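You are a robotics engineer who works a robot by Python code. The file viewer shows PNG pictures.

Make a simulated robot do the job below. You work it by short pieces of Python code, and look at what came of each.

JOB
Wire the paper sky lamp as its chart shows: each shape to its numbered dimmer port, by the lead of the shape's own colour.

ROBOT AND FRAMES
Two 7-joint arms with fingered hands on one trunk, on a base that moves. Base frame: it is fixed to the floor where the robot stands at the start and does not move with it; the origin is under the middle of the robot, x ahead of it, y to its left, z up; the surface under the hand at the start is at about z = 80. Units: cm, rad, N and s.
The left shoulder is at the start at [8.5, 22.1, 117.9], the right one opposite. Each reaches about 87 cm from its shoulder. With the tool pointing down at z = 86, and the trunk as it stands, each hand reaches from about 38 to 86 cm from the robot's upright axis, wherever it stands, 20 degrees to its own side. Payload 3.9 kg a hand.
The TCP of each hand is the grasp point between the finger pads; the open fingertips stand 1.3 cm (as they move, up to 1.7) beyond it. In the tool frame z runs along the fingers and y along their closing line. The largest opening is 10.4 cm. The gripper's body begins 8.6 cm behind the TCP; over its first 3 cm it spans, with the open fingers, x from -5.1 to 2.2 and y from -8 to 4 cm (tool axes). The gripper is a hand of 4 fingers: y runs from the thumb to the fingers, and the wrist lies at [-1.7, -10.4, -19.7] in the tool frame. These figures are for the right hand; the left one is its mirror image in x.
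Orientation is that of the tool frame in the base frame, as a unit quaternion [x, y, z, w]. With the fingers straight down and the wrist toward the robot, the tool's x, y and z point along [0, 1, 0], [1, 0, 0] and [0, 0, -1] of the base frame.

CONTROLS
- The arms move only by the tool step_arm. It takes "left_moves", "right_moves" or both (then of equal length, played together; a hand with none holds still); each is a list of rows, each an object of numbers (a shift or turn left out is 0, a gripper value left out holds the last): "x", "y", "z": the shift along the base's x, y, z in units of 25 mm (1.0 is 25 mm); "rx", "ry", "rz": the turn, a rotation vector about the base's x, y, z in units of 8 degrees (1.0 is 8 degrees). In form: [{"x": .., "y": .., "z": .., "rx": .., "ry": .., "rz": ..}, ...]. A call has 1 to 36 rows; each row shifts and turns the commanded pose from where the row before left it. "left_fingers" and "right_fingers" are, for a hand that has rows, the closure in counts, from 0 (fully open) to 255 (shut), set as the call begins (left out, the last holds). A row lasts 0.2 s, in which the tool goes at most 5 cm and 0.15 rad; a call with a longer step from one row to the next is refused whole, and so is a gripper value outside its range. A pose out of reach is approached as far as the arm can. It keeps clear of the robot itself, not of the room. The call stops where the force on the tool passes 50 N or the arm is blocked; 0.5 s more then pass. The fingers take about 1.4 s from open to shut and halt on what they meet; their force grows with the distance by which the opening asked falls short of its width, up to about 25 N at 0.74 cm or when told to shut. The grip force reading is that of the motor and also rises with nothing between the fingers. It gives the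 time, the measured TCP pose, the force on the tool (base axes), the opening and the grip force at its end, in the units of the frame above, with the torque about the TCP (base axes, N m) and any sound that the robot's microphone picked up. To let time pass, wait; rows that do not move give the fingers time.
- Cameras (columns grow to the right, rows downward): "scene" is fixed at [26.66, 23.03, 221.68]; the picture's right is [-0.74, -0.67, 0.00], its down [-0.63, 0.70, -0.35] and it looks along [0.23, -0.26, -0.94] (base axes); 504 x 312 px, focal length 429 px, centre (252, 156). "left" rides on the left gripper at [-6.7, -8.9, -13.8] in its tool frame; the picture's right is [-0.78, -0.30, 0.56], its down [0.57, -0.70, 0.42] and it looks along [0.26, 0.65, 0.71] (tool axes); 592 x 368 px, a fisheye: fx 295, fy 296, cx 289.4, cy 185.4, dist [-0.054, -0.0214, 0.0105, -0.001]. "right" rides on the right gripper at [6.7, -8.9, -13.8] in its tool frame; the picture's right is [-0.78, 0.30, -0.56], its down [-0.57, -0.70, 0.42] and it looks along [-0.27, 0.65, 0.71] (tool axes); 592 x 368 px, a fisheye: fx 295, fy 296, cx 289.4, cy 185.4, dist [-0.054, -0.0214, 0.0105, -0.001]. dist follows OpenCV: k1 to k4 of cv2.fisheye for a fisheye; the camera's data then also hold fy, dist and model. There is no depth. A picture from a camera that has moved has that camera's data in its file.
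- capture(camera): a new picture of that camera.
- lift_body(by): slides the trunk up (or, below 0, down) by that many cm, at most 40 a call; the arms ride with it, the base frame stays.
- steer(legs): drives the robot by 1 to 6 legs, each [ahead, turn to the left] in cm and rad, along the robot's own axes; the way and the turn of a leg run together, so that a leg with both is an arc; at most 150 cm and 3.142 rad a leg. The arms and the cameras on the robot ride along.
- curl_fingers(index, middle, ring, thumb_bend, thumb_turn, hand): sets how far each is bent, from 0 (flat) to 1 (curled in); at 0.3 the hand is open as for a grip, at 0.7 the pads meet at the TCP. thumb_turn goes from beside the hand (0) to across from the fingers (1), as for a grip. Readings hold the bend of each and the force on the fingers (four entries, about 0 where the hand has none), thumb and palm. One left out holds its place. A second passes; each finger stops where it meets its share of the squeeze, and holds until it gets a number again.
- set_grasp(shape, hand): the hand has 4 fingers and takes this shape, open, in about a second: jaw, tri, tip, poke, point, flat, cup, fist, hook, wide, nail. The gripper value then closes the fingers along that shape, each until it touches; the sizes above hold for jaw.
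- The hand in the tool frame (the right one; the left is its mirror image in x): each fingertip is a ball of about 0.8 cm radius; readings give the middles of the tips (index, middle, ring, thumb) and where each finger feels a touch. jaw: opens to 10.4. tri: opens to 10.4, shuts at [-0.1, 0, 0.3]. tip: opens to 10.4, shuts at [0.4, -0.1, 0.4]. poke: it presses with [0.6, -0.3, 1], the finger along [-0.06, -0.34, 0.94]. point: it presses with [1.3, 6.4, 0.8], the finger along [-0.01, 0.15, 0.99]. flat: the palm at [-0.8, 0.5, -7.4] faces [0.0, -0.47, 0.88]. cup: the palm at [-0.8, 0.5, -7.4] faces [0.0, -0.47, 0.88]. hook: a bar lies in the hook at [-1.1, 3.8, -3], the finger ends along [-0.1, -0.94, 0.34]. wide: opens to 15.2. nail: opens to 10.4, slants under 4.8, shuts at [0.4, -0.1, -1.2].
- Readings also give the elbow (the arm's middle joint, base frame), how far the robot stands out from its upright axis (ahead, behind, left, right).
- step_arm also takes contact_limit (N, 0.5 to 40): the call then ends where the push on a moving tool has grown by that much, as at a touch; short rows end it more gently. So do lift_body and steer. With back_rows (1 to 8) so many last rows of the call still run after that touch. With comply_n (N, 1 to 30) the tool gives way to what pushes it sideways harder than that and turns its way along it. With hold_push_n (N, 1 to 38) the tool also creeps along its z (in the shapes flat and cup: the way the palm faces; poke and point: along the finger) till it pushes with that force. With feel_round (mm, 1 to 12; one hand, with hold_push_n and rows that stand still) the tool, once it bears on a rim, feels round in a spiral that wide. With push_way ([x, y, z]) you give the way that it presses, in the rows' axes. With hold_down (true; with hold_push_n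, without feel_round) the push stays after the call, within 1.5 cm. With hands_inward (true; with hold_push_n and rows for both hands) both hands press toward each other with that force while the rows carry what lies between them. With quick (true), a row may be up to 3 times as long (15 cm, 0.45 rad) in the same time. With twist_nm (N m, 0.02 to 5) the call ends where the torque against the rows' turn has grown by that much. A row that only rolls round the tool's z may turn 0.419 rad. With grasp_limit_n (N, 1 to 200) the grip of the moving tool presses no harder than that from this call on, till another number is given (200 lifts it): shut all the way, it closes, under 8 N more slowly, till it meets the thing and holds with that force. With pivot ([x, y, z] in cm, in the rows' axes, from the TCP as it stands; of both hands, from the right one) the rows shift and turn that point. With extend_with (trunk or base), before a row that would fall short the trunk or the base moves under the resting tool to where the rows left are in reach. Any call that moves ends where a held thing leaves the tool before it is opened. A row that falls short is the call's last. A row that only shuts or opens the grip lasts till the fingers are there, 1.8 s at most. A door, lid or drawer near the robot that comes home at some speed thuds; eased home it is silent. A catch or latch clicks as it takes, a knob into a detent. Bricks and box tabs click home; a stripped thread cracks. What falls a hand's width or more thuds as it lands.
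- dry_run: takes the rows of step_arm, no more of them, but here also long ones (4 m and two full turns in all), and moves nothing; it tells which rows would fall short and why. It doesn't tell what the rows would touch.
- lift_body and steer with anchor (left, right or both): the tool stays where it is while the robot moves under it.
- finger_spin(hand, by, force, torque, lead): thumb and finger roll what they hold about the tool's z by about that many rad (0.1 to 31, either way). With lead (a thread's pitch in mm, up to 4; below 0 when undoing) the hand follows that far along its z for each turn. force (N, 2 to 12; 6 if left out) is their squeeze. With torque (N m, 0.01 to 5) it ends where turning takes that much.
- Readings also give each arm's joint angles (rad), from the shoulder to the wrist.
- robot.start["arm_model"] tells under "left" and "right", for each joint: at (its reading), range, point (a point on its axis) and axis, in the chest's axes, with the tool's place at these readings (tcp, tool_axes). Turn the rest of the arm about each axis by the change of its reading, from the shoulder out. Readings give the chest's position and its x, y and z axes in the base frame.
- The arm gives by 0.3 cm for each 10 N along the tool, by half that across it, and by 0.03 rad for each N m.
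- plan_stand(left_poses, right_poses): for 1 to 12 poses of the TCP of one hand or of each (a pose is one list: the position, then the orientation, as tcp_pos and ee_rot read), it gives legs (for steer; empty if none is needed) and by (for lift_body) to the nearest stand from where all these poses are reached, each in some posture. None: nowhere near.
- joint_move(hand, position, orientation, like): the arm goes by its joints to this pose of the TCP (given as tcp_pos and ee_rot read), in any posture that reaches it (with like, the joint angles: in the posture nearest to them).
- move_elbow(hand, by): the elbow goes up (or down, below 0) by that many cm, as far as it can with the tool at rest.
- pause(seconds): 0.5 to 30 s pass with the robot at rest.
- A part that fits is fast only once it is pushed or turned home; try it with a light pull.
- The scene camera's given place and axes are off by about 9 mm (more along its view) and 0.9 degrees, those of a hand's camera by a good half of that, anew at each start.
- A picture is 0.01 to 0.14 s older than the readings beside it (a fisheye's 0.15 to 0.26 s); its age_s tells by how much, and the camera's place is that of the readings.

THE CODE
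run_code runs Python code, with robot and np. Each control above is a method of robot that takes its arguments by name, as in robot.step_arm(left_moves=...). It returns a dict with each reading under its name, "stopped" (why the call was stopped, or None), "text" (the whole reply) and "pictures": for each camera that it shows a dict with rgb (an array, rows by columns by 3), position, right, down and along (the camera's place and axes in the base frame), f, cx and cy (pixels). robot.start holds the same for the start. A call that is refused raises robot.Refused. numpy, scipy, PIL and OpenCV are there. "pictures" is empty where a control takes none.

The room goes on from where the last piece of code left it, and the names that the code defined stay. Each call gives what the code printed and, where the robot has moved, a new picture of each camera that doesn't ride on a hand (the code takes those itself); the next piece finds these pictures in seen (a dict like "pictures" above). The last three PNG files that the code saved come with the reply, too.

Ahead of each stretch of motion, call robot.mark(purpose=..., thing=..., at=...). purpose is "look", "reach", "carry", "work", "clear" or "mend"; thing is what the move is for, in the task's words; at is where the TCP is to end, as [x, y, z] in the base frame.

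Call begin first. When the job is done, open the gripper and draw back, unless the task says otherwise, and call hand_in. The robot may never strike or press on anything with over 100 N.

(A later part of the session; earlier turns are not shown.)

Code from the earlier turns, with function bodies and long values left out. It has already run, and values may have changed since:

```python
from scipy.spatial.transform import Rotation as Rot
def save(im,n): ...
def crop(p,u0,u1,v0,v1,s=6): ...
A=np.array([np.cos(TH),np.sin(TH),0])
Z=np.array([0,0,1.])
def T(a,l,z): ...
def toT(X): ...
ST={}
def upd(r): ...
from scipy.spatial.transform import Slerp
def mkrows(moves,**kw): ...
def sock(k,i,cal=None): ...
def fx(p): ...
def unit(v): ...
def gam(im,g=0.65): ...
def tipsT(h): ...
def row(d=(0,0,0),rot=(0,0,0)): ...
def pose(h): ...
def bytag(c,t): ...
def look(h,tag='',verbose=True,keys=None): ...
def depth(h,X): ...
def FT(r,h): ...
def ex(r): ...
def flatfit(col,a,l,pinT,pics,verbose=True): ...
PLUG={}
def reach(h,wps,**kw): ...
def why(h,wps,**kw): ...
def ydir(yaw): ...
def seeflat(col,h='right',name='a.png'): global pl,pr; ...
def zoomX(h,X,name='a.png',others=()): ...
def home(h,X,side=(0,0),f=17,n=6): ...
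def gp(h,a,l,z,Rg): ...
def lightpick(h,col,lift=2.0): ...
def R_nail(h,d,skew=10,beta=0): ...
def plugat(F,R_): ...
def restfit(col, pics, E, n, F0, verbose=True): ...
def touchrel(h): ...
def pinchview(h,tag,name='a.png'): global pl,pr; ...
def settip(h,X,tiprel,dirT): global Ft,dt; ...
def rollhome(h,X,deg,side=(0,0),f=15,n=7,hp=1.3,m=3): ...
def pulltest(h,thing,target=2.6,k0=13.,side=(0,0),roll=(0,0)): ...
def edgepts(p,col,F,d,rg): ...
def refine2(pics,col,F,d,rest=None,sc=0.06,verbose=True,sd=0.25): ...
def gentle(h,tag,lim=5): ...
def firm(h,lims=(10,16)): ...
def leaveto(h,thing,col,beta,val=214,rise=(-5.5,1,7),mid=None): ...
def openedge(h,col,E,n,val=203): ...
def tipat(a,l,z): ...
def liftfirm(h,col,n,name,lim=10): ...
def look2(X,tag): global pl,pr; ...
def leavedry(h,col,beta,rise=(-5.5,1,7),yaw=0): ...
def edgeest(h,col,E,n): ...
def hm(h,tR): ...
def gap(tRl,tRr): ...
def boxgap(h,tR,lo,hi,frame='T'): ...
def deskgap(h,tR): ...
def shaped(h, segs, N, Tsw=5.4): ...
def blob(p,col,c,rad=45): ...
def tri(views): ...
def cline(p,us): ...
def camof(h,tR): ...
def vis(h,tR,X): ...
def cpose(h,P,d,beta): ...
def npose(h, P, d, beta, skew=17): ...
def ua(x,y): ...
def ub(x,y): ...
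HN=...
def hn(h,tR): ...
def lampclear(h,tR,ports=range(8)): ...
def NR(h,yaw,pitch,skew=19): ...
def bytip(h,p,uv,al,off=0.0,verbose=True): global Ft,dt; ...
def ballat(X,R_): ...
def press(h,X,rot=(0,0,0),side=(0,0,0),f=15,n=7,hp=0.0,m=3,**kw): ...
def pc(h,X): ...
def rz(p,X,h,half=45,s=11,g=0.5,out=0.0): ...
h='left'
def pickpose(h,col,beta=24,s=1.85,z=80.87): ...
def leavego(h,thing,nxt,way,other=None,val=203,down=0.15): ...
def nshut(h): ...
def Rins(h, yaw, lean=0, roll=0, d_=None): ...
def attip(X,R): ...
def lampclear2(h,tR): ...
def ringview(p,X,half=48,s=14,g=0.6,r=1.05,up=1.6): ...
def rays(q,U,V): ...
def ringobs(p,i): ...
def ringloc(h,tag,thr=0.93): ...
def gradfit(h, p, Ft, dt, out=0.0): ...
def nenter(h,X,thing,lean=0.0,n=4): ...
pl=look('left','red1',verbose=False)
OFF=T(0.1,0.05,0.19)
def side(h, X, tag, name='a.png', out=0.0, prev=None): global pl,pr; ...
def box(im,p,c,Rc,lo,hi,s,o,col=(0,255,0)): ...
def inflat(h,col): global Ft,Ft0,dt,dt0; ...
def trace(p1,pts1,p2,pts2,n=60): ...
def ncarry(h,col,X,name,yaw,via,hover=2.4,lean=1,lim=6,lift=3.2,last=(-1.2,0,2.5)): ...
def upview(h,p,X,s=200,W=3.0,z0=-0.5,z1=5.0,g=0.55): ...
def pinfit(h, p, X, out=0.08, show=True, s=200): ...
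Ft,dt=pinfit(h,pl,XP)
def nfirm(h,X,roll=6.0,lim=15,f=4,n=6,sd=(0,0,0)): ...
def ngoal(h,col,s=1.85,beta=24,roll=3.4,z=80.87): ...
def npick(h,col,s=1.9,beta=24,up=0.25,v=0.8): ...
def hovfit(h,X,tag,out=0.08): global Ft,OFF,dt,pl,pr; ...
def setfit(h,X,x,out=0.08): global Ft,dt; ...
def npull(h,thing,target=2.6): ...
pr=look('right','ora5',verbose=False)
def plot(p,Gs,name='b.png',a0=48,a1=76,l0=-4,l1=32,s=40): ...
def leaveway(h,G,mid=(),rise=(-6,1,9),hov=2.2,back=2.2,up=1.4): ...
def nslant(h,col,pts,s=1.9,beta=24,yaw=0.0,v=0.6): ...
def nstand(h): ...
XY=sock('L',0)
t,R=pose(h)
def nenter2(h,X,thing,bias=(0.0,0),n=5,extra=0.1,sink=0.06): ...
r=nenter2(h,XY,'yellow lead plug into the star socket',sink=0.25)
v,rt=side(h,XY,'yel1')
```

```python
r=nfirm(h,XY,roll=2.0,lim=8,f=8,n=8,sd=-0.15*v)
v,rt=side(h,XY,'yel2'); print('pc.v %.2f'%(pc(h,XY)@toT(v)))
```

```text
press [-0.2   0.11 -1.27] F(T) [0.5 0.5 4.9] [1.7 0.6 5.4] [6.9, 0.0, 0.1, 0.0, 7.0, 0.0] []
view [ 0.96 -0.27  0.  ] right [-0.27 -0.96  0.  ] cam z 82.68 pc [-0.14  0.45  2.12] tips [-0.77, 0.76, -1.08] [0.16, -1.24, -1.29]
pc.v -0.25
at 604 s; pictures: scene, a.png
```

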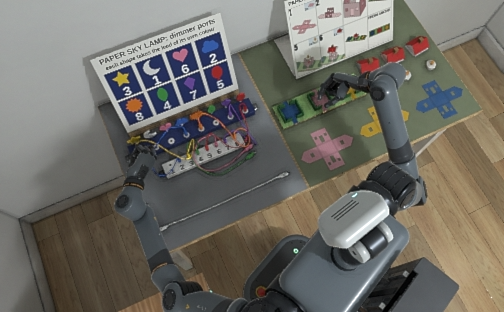

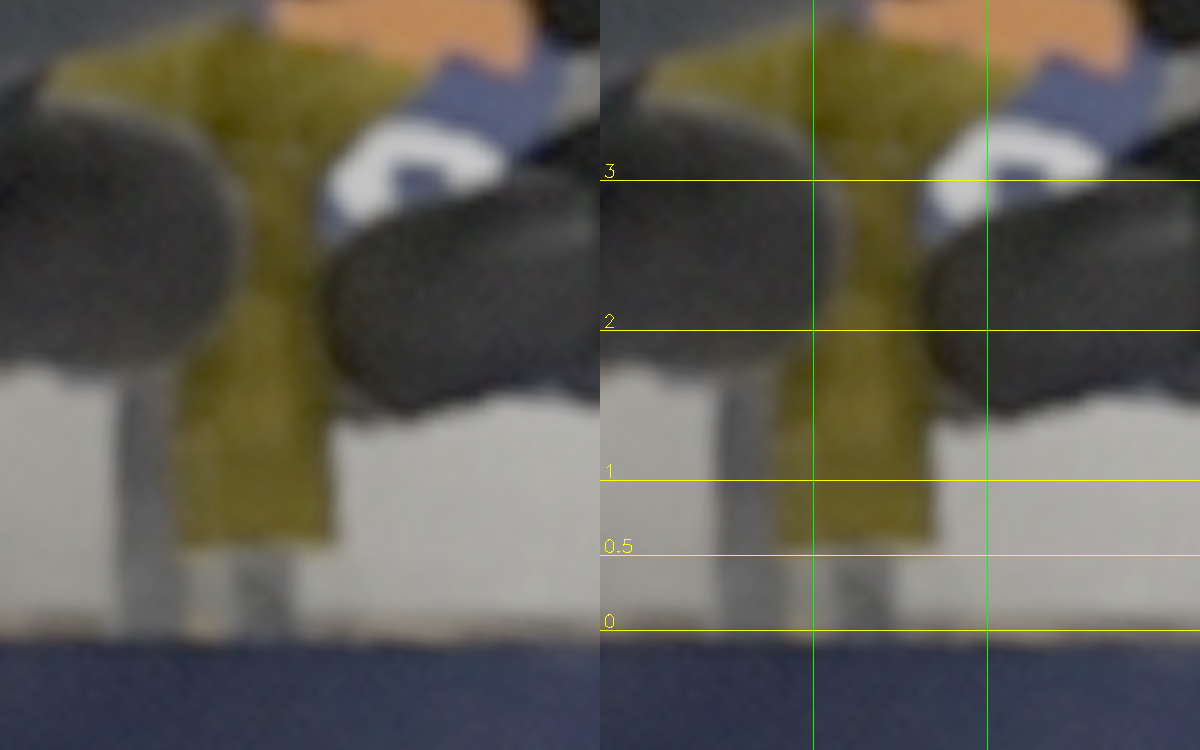

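```python
r=press(h,XY,rot=np.cross(Z,rt)*-1.0+np.cross(Z,v)*1.0,f=13,hp=0.6,n=12,m=4,left_fingers=255,grasp_limit_n=15)
print(toT(np.array(ST['left_wrist_torque'])).round(2))
v,rt=side(h,XY,'yel3'); print('pc.v %.2f'%(pc(h,XY)@toT(v)))
```

```text
press [-0.27 -0.08 -1.9 ] F(T) [ 0.4  0.4 10.5] [ 0.8  0.9 12.3] [15.9, 0.1, 0.0, 0.0, 16.7, 0.1] ['heard: snap']
[-0.01  0.07  0.01]
view [ 0.97 -0.26  0.  ] right [-0.26 -0.97  0.  ] cam z 82.25 pc [-0.18  0.32  1.55] tips [-0.77, 0.76, -1.08] [0.26, -1.25, -1.39]
pc.v -0.26
at 606 s; pictures: scene, a.png
```

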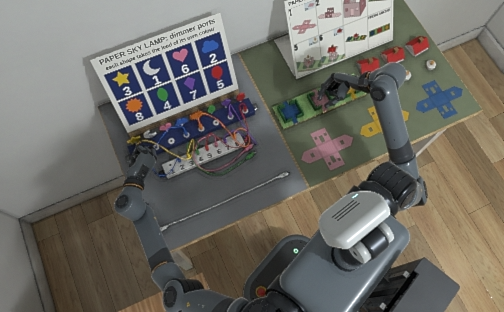

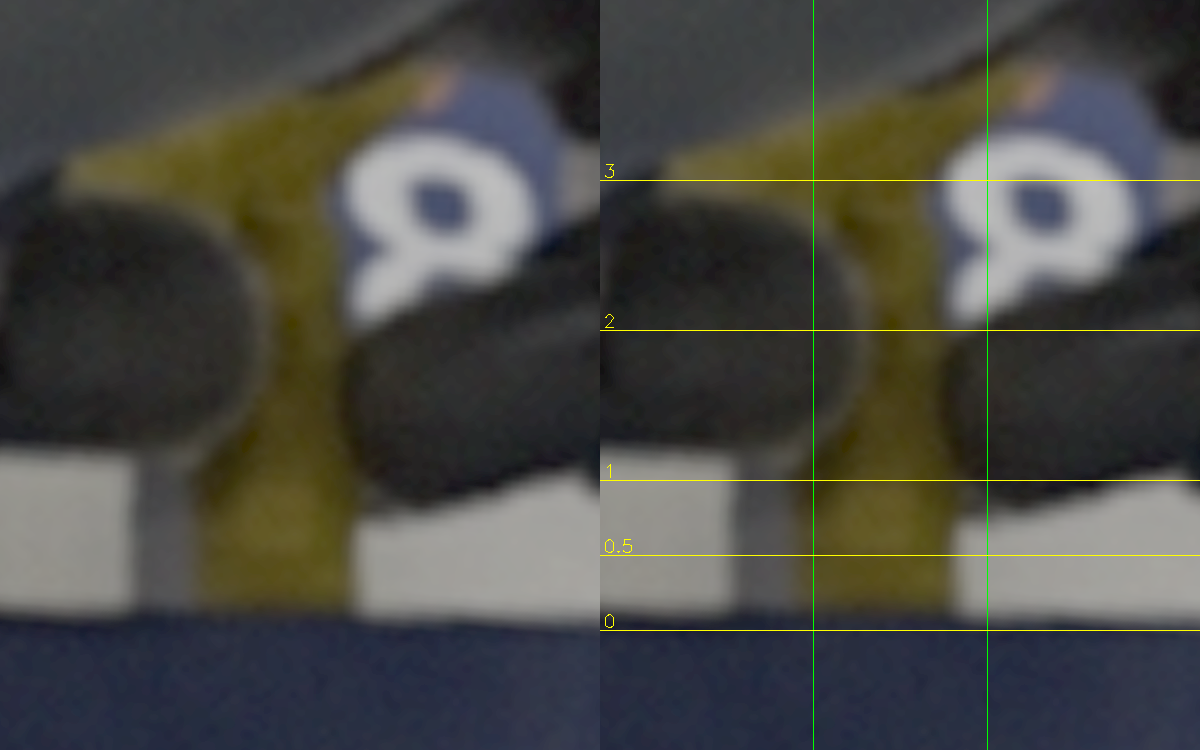

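```python
F=npull(h,'yellow lead plug in the star socket')
v,rt=side(h,XY,'yel4')
LAMPP=[0,3,4,6,7]
pr=look('right','yel4',verbose=False); print(len(pr['ob']))
if len(pr['ob'])<3: pr['ext']=bytag('right','purplef')['ext']
PLUG['green']=flatfit('green',63.2,8.9,(0.2,-1),[pr]); PLUG['pink']=flatfit('pink',66.2,8.4,(0.25,-1),[pr]); PLUG['white']=flatfit('white',52,1.5,(0,-1),[pr])
plot(pr,[pickpose(h,'green',s=1.9)])
save(gam(crop(pr,30,230,100,290,7),0.7),'r.png')
```

```text
up 0.78 [0.1 0.1 2.5] now [ 0.2 -1.   4. ] z 84.48 []
up 1.08 [-0.6 -0.1 -1.7] now [-0.4 -0.7 -1.3] z 84.57 []
view [ 0.97 -0.26  0.  ] right [-0.26 -0.97  0.  ] cam z 82.53 pc [-0.16  0.31  1.53] tips [-0.77, 0.76, -1.08] [-0.14, -1.27, -1.29]
0
green centre [63.18  8.98 80.68] dir [ 0.216 -0.976  0.   ] cost -9.7
pink centre [66.02  8.85 80.68] dir [ 0.336 -0.942  0.   ] cost -14.7
white centre [52.    1.48 80.68] dir [-0.058 -0.998  0.   ] cost -15.0
at 609 s; pictures: scene, a.png, b.png, r.png
```

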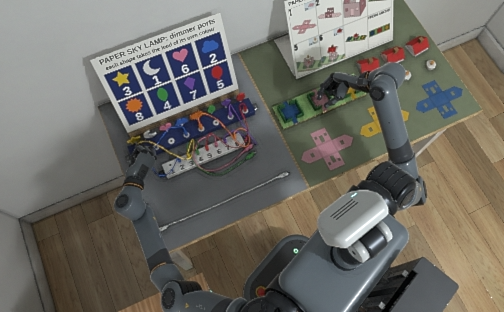

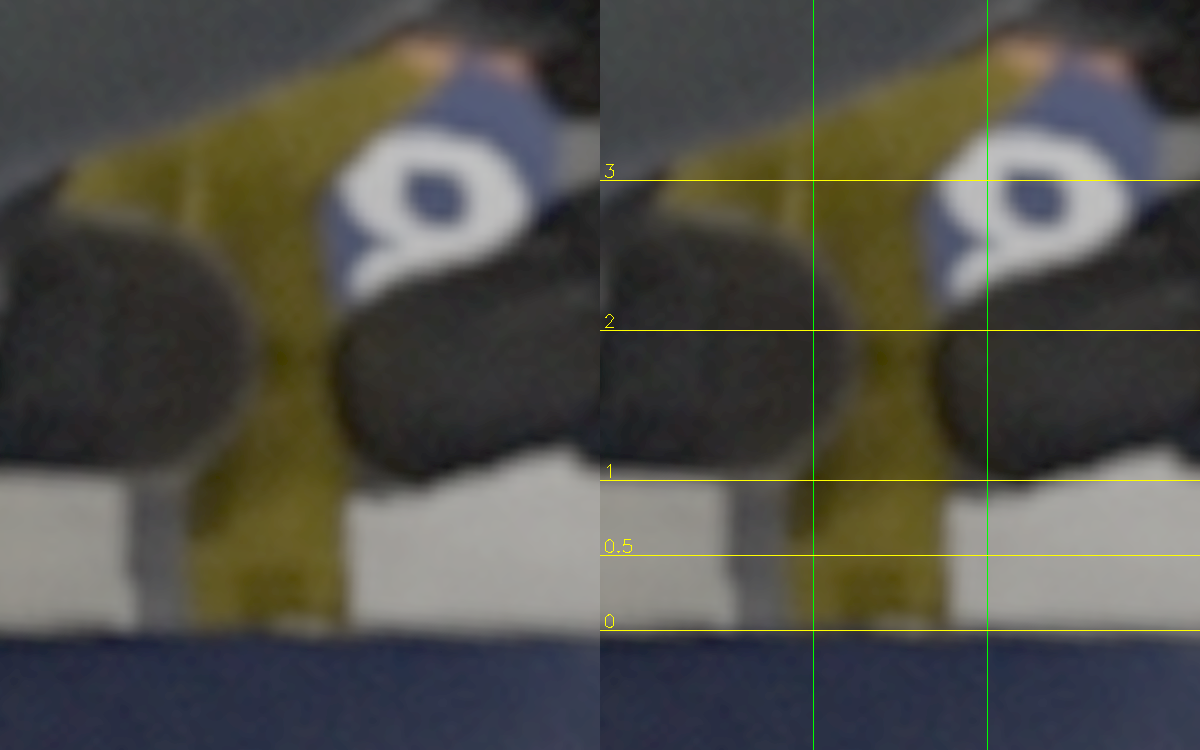

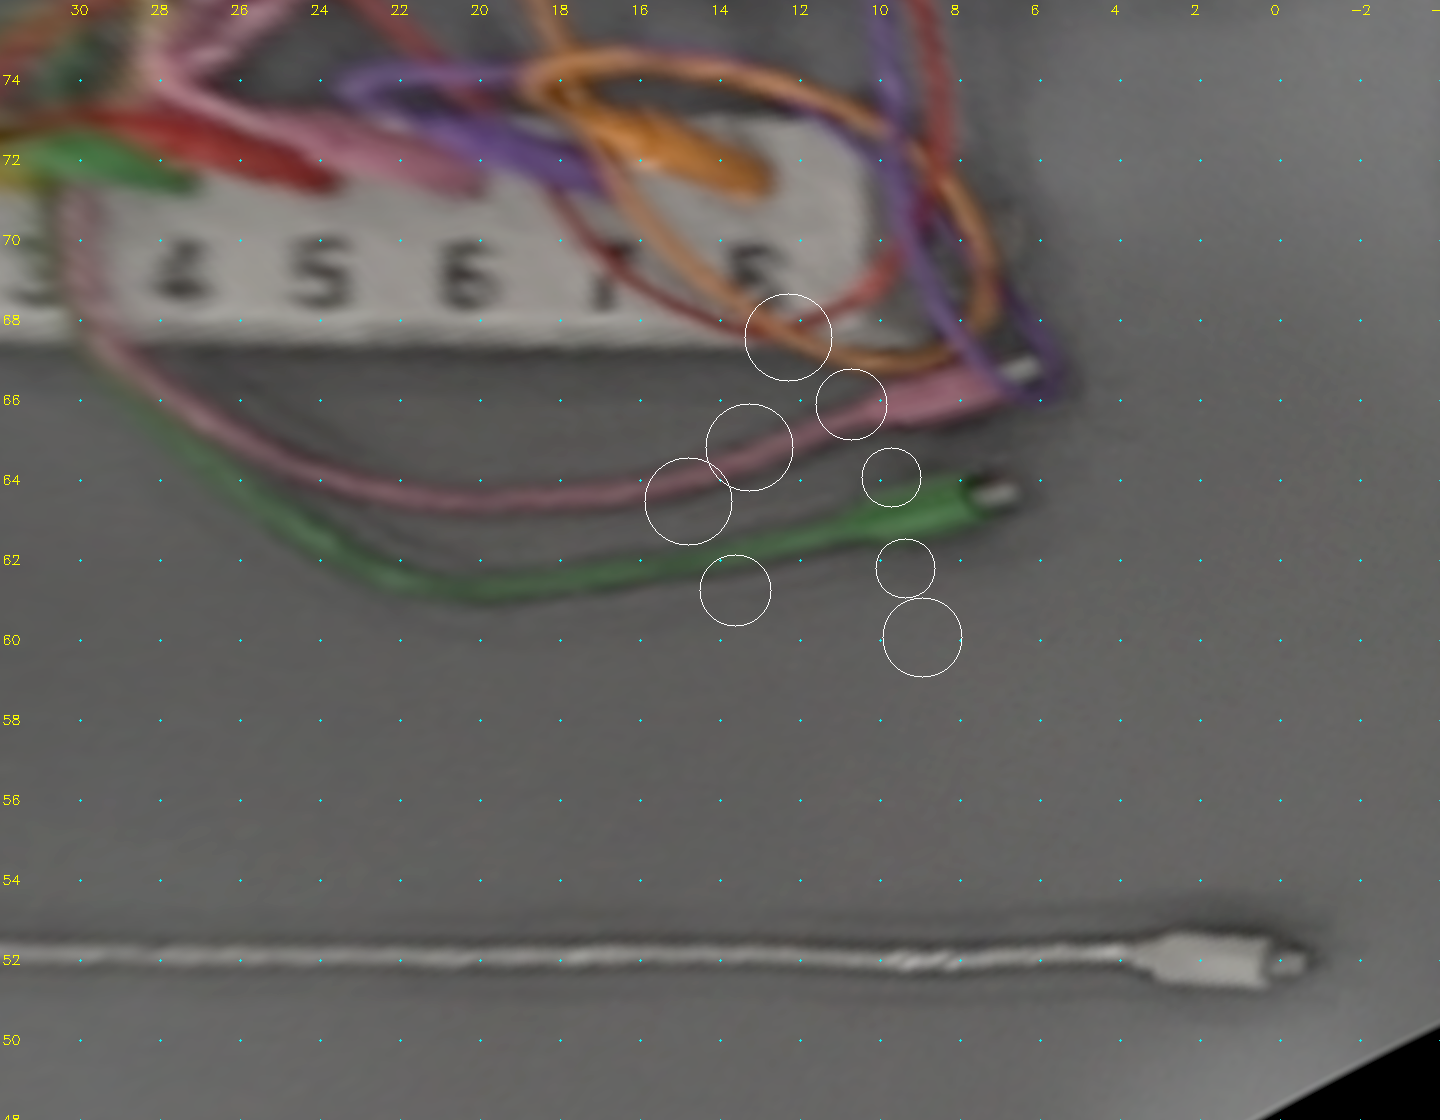

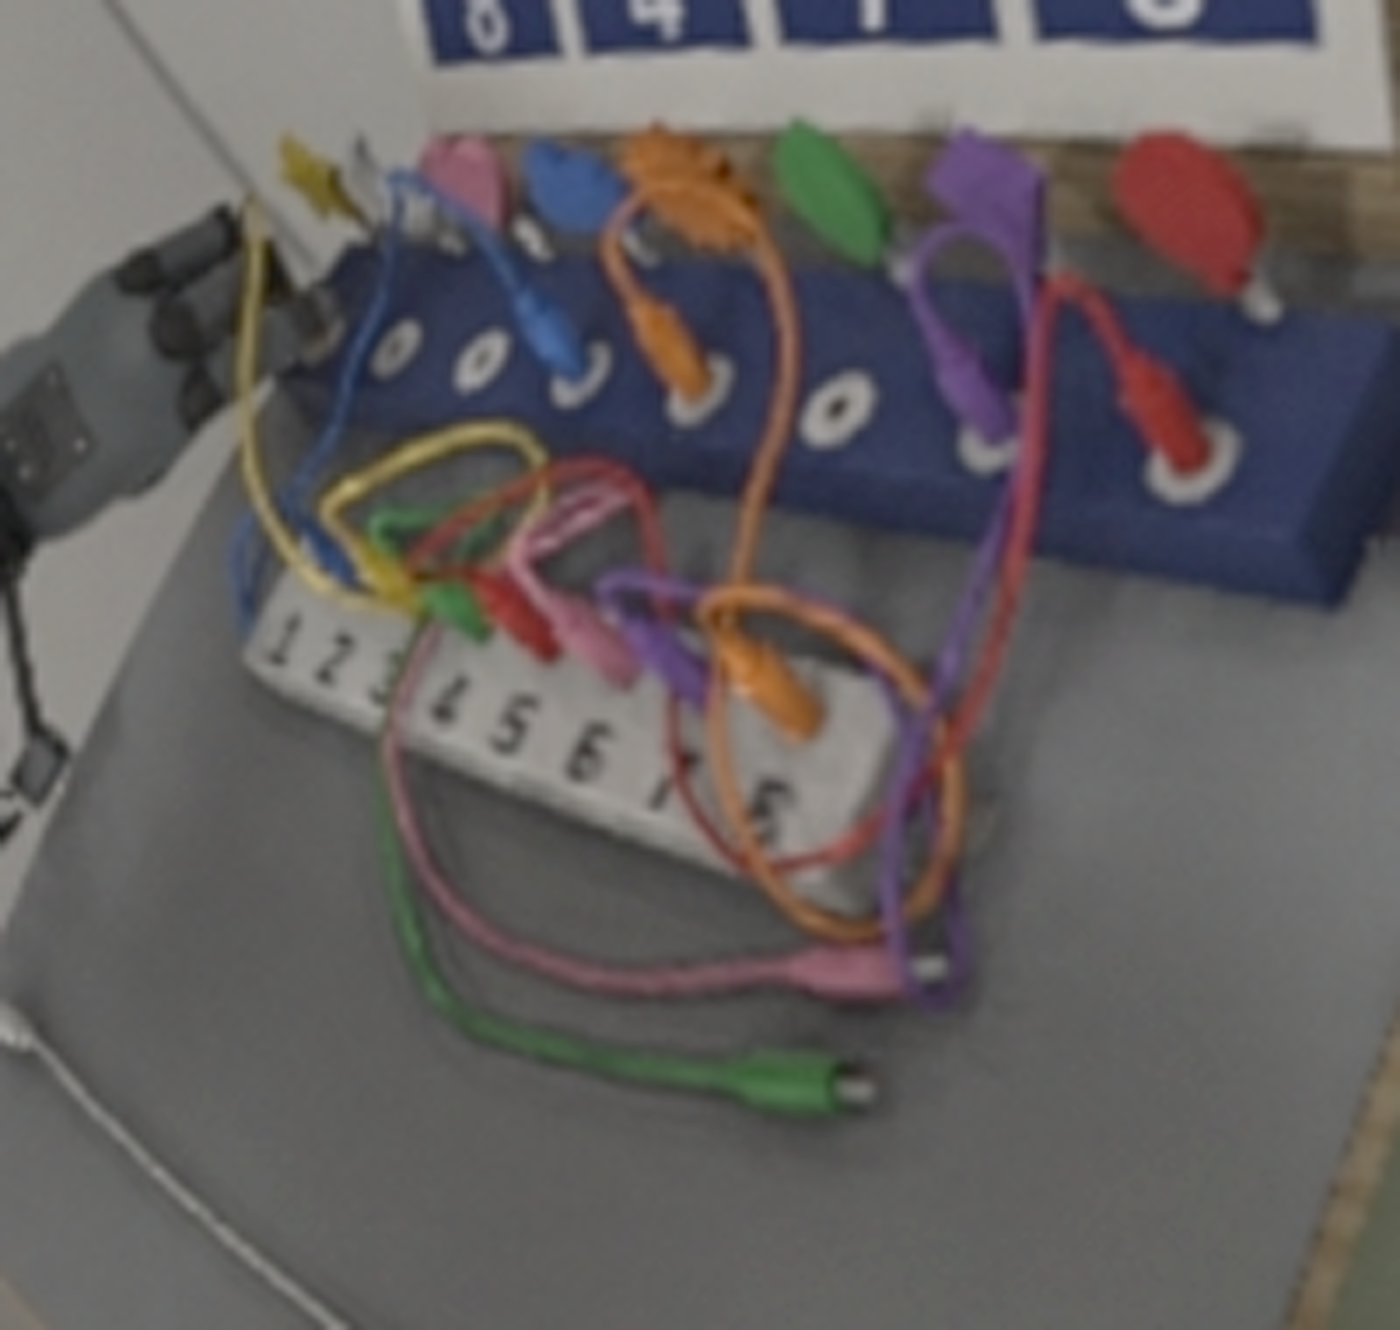

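```python
G=pickpose(h,'green',beta=22,s=2.1); G=(G[0]-0.25*A,G[1])
wl=leaveway(h,G,rise=(-8,-1,8),mid=[(T(61,27,96),0.55)],hov=2.4); print(why(h,wl))
for w in wl: print(toT(w[0]).round(1),(hn(h,w)[:,2]-HN[:,3]).min().round(1),hn(h,w)[19].round(1))
r=leavego(h,'yellow lead plug','green lead plug',wl,down=0.15,val=212)
seeflat('green',h,'a.png')
save(gam(crop(pr,50,230,100,310,6),0.7),'r.png'); save(gam(crop(pl,150,400,90,320,5),0.6),'l.png')
print(len(pl['ob']),len(pr['ob']),tipsT(h).round(2))
```

```text
(22, 'every row is in reach')
[78.2 43.1 87. ] 82.9 [61.1 47.4 84.9]
[72.2 42.3 92.7] 90.1 [54.5 43.7 92.1]
[61. 27. 96.] 95.9 [ 46.4  21.  104. ]
[62.4 10.8 87.9] 88.5 [ 56.    5.8 103.7]
[62.9  9.8 81.9] 82.5 [57.2  5.3 98.1]
release 1.87 ('F', [-0.0, 0.3, -0.4], 'mean', None) ['stops so far: 1']
rows 23 5 ('F', [0.1, 0.5, 0.6], 'mean', [0.0, -0.3, 0.3]) ['stops so far: 1'] err [-0.06 -0.12 -0.19]
green centre [63.33  8.95 80.68] dir [ 0.206 -0.978  0.   ] cost -21.0
5 3 [[64.5   9.99 83.01]
 [61.53 12.01 85.65]
 [60.32 13.61 85.78]
 [61.01  9.12 83.2 ]]
at 615 s; pictures: scene, a.png, r.png, l.png
```

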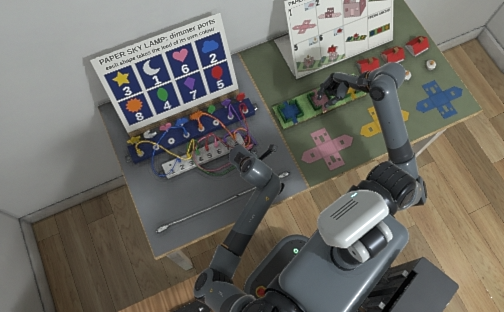

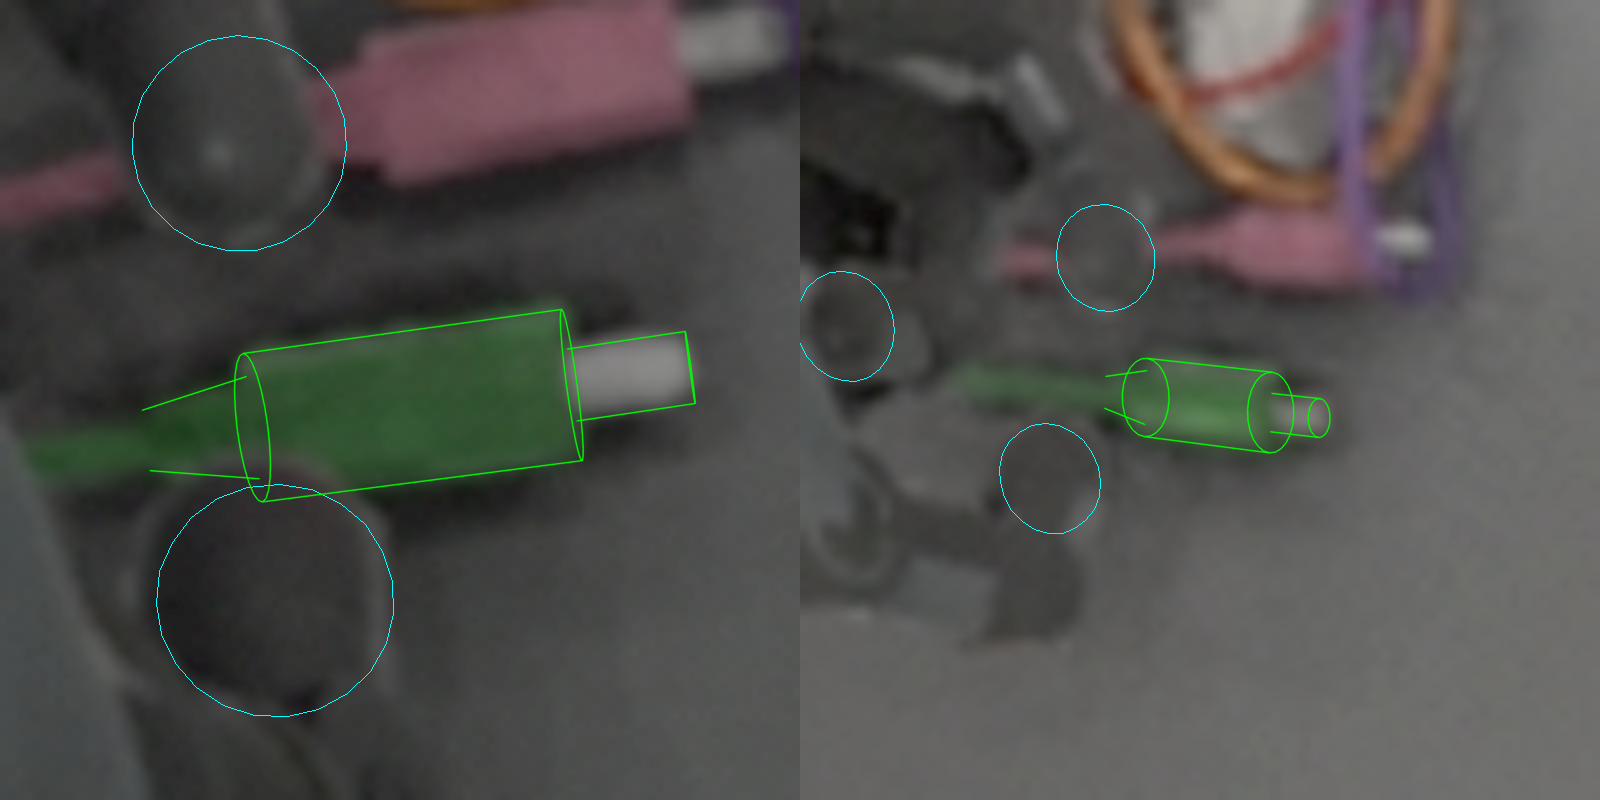

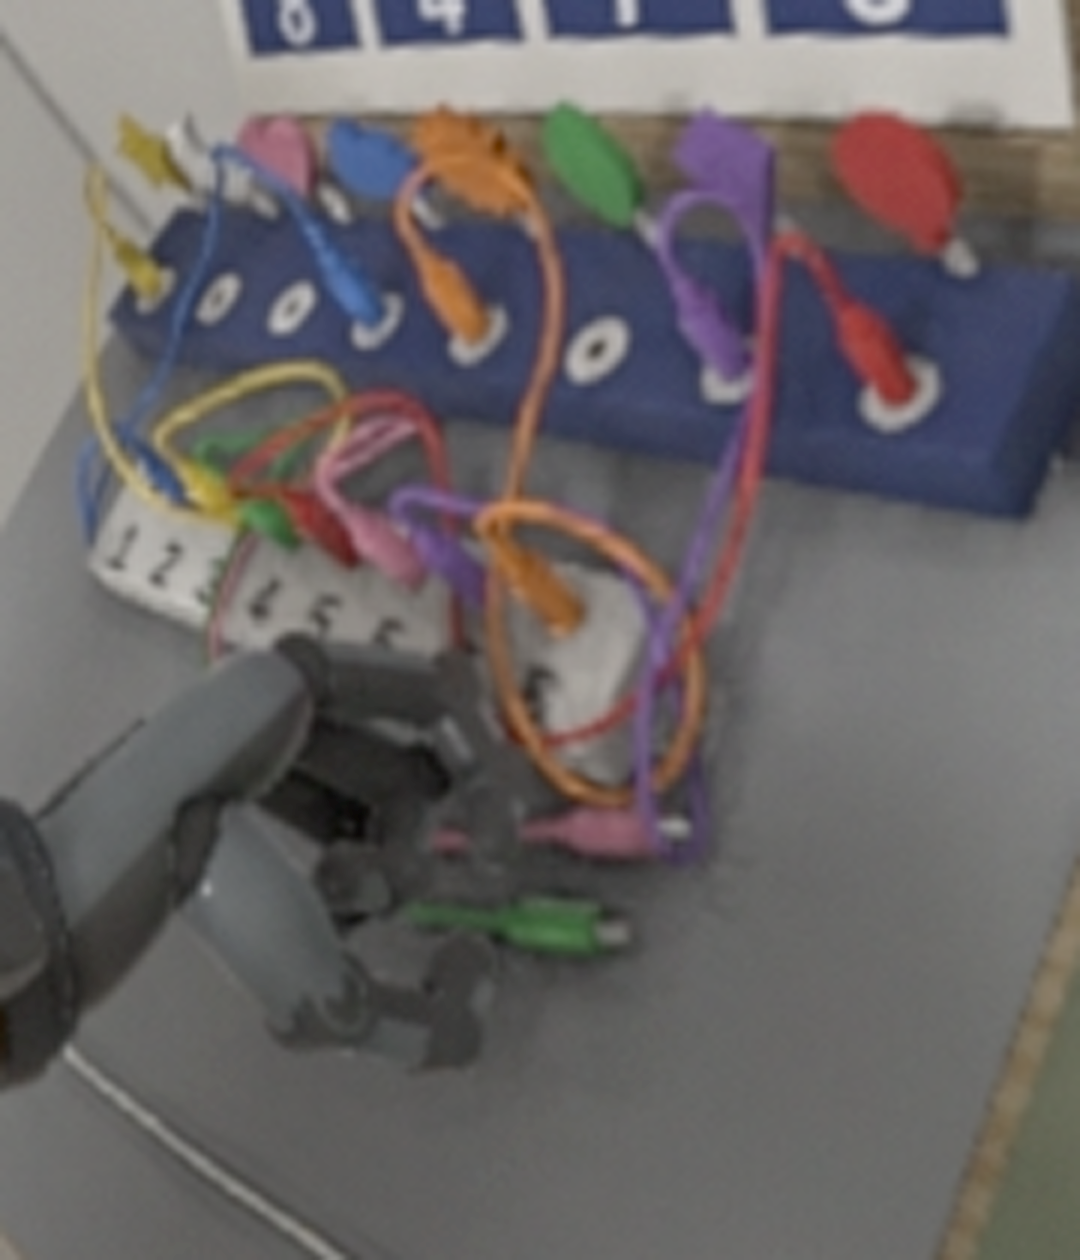

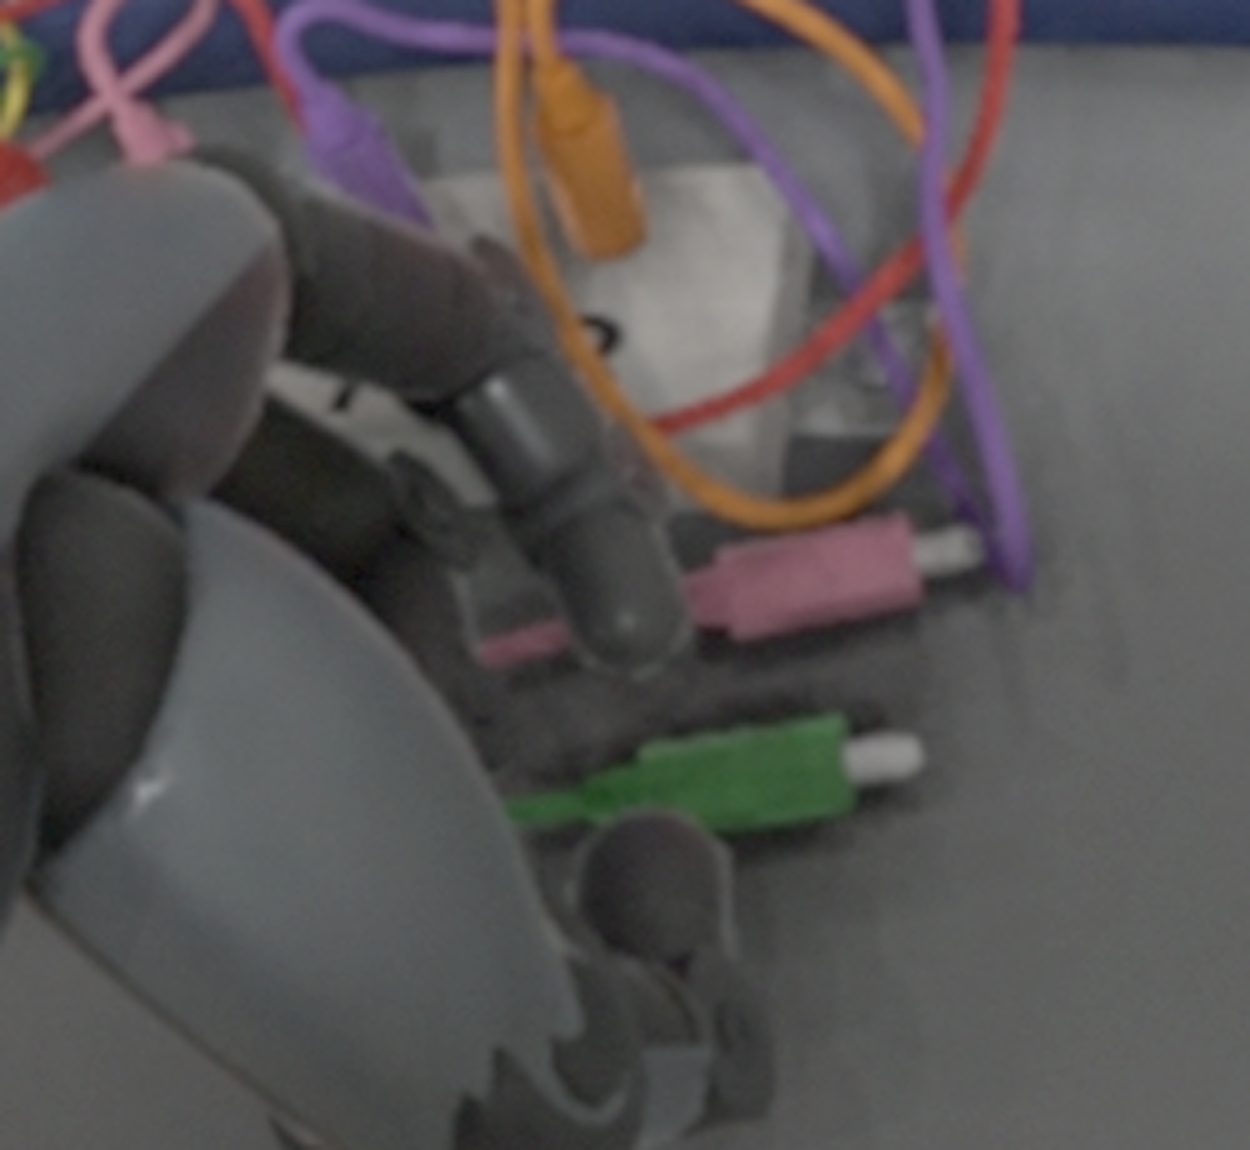

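```python
c,d=PLUG['green']
r=nslant(h,'green',[(-0.22,0.95),(-0.8,0.8),(-2.9,0.17)],s=2.1,beta=22,v=0.45,yaw=-4)
r=upd(robot.step_arm(left_moves=[row()])); print(tipsT(h)[[0,3]].round(2),FT(r,h),r['left_finger forces'])
c,d=PLUG['green']; PLUG['green']=(c+0.3*np.cross(Z,d),d); seeflat('green',h,'a.png')
if len(pr['ob'])<3: pr['ext']=bytag('right','purplef')['ext']
plot(pr,[ngoal(h,'green',1.9,22)])
```

```text
left rows 11 err [0.08 0.06 0.09] rot 0.009 w 1.84 ff [0.1, 0.0, 0.0, 0.1, 0.0, 0.0] F [0.1, -0.2, -0.3]
   >> ['stops so far: 1']
[[62.32  9.47 81.03]
 [58.76  8.91 81.1 ]] ('F', [-0.9, 0.7, -0.5], 'mean', [-0.0, 0.3, 0.4]) [0.0, 0.0, 0.0, 0.1, 0.1, 0.0]
green centre [61.06  8.53 80.68] dir [ 0.133 -0.991  0.   ] cost -21.1
at 618 s; pictures: scene, a.png, b.png
```

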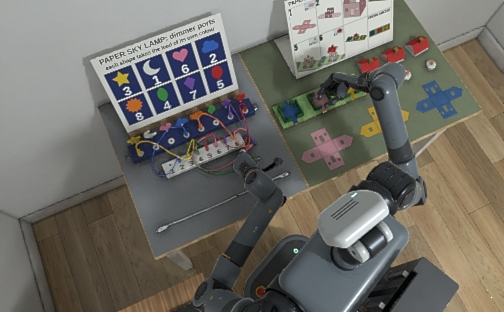

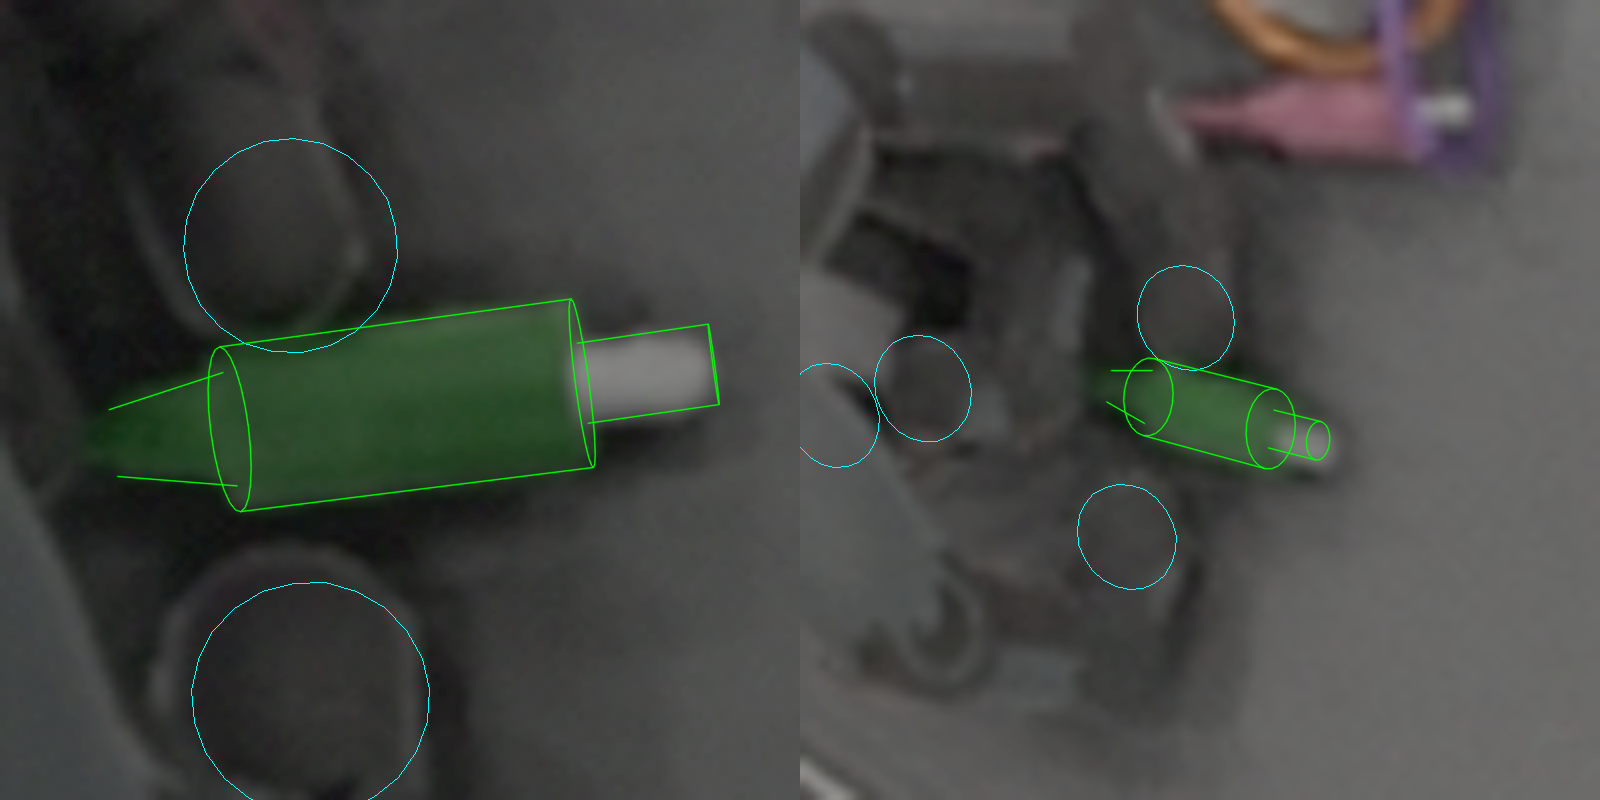

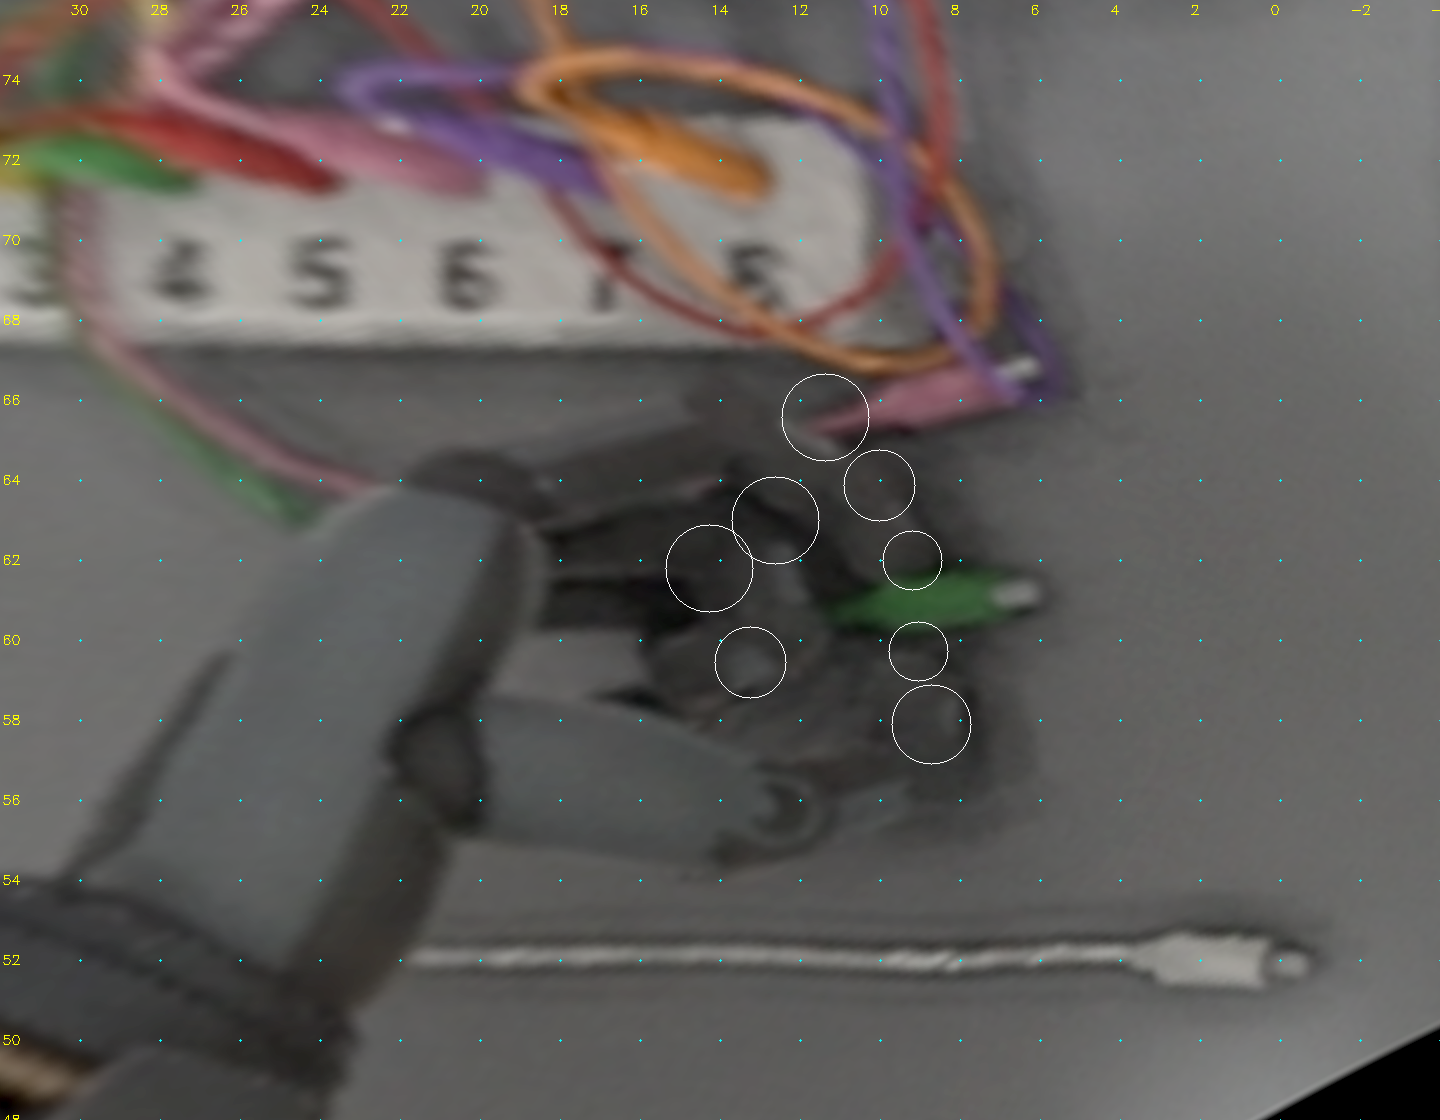

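```python
c,d=PLUG['green']
r=upd(robot.step_arm(left_moves=[row(0.15*d+0.1*np.cross(Z,d))]+[row()]*2,hold_push_n=3,push_way=[0,0,-1])); print('stand',tipsT(h)[[0,3]].round(2),FT(r,h),r['left_finger forces'],r.get('left_touch'))
tp=tipsT(h); ff=ST['left_finger forces']
if max(tp[0,2],tp[3,2])<81.15 and ff[1]+ff[2]<1:
    r=nshut(h)
PLUG['green']=(c-0.3*np.cross(Z,d),d)
pinchview(h,'grep'); inflat(h,'green')
XG=sock('L',5)
for yaw in (-12,-9,-6,-3):
    Rr=Rins(h,yaw,6); G_=attip(XG-1.45*Z,Rr); print(yaw,lampclear2(h,G_))
```

```text
stand [[62.42  9.4  80.92]
 [59.07  8.71 80.77]] ('F', [-1.4, -0.7, 3.4], 'mean', [-0.9, 0.1, 2.1]) [0.0, 0.0, 0.1, 0.1, 3.4, 0.0] [None, None, None, [0.4, -1.13, -0.66]]
shut [[61.77  9.15 80.87]
 [59.28  8.85 80.86]] ('F', [-0.4, -0.3, 3.1], 'mean', [0.1, -0.2, 2.7]) [3.9, 0.0, 0.0, 0.0, 6.9, 0.0] [[-0.82, 0.96, -1.23], [1.04, -0.29, -5.36], [3.0, -0.74, -6.12], [-0.08, -1.44, -1.4]] [[-0.61, 0.28, -1.16], None, None, [-0.11, -0.68, -0.92]] ['stops so far: 1']
green centre [60.57  8.46 80.68] dir [ 0.088 -0.996  0.   ] cost -9.0
[-2.06 -0.81 -0.39] [-0.87  -0.328  0.369]
pinch behind front 1.93, axis offset along closing 0.05, outward 0.23, angle to closing -1.8, alpha 68.2
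-12 ('plugs', (0.5, 6, 16), 'shapes', (1.7, 12), 'cam', [65.3, 23.9, 82.5], 'lampplugs', (0.8, 4, 14), 'box', 0.4)
-9 ('plugs', (0.5, 6, 15), 'shapes', (1.8, 12), 'cam', [64.8, 23.2, 82.5], 'lampplugs', (0.9, 4, 13), 'box', 0.8)
-6 ('plugs', (0.2, 6, 15), 'shapes', (1.8, 10), 'cam', [64.4, 22.4, 82.5], 'lampplugs', (1.0, 4, 13), 'box', 1.2)
-3 ('plugs', (-0.1, 6, 15), 'shapes', (1.8, 10), 'cam', [64.0, 21.7, 82.5], 'lampplugs', (0.8, 6, 2), 'box', 1.6)
at 621 s; pictures: scene, a.png
```

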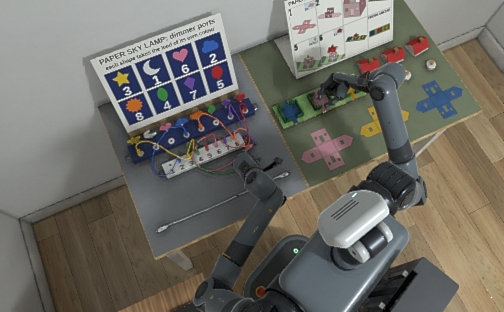

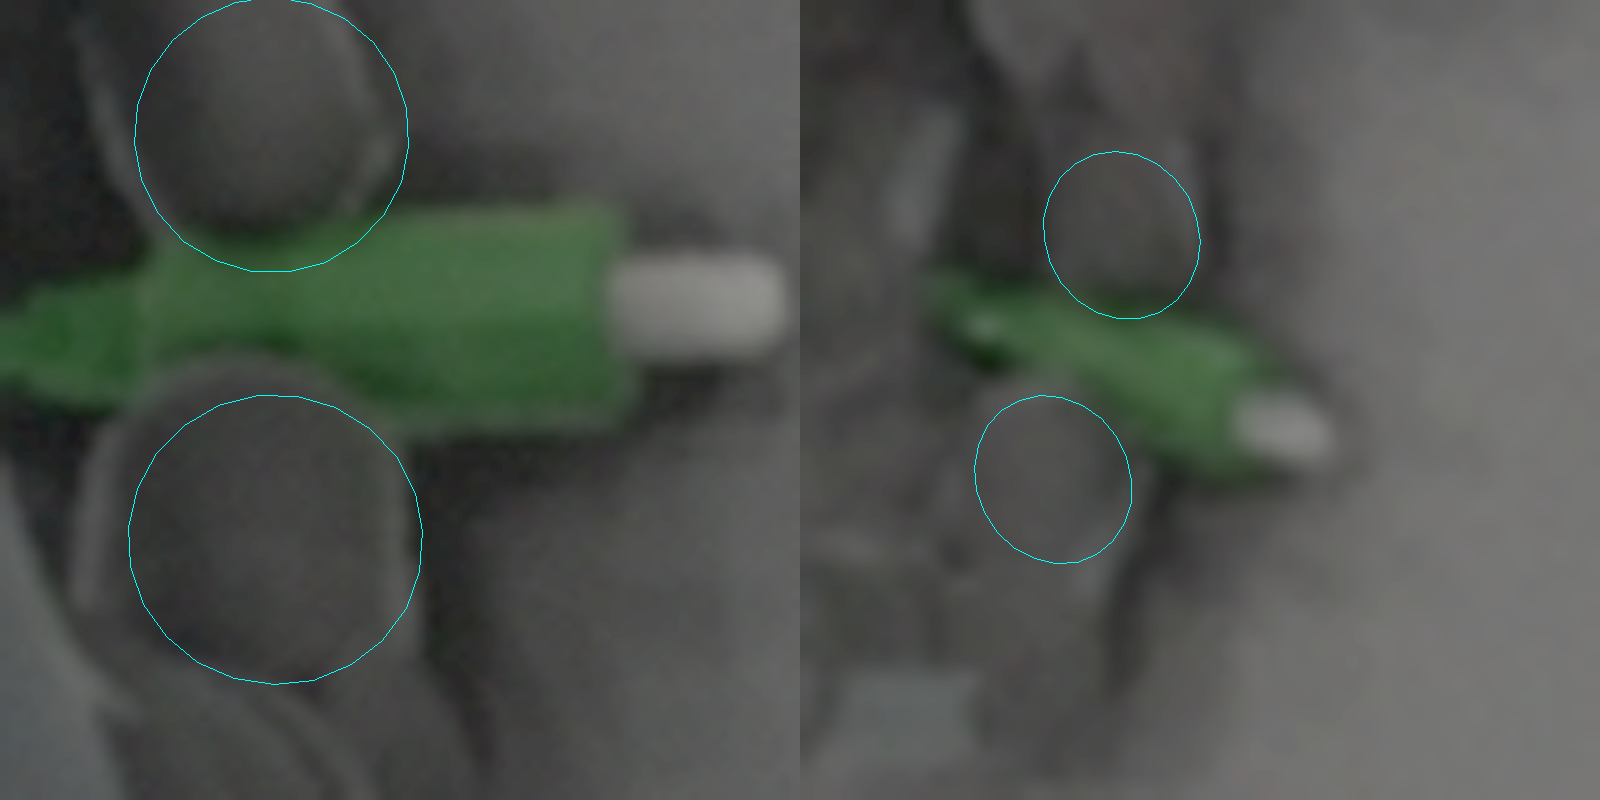

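```python
if len(pr['ob'])<3: pr['ext']=bytag('right','purplef')['ext']
q1,q2=bytag('right','greenf'),bytag('left','greenf')
save(gam(crop(pl,0,330,0,200,6),0.6),'l.png'); save(gam(crop(pr,70,220,100,260,8),0.7),'r.png')
```

```text
at 621 s; pictures: l.png, r.png
```

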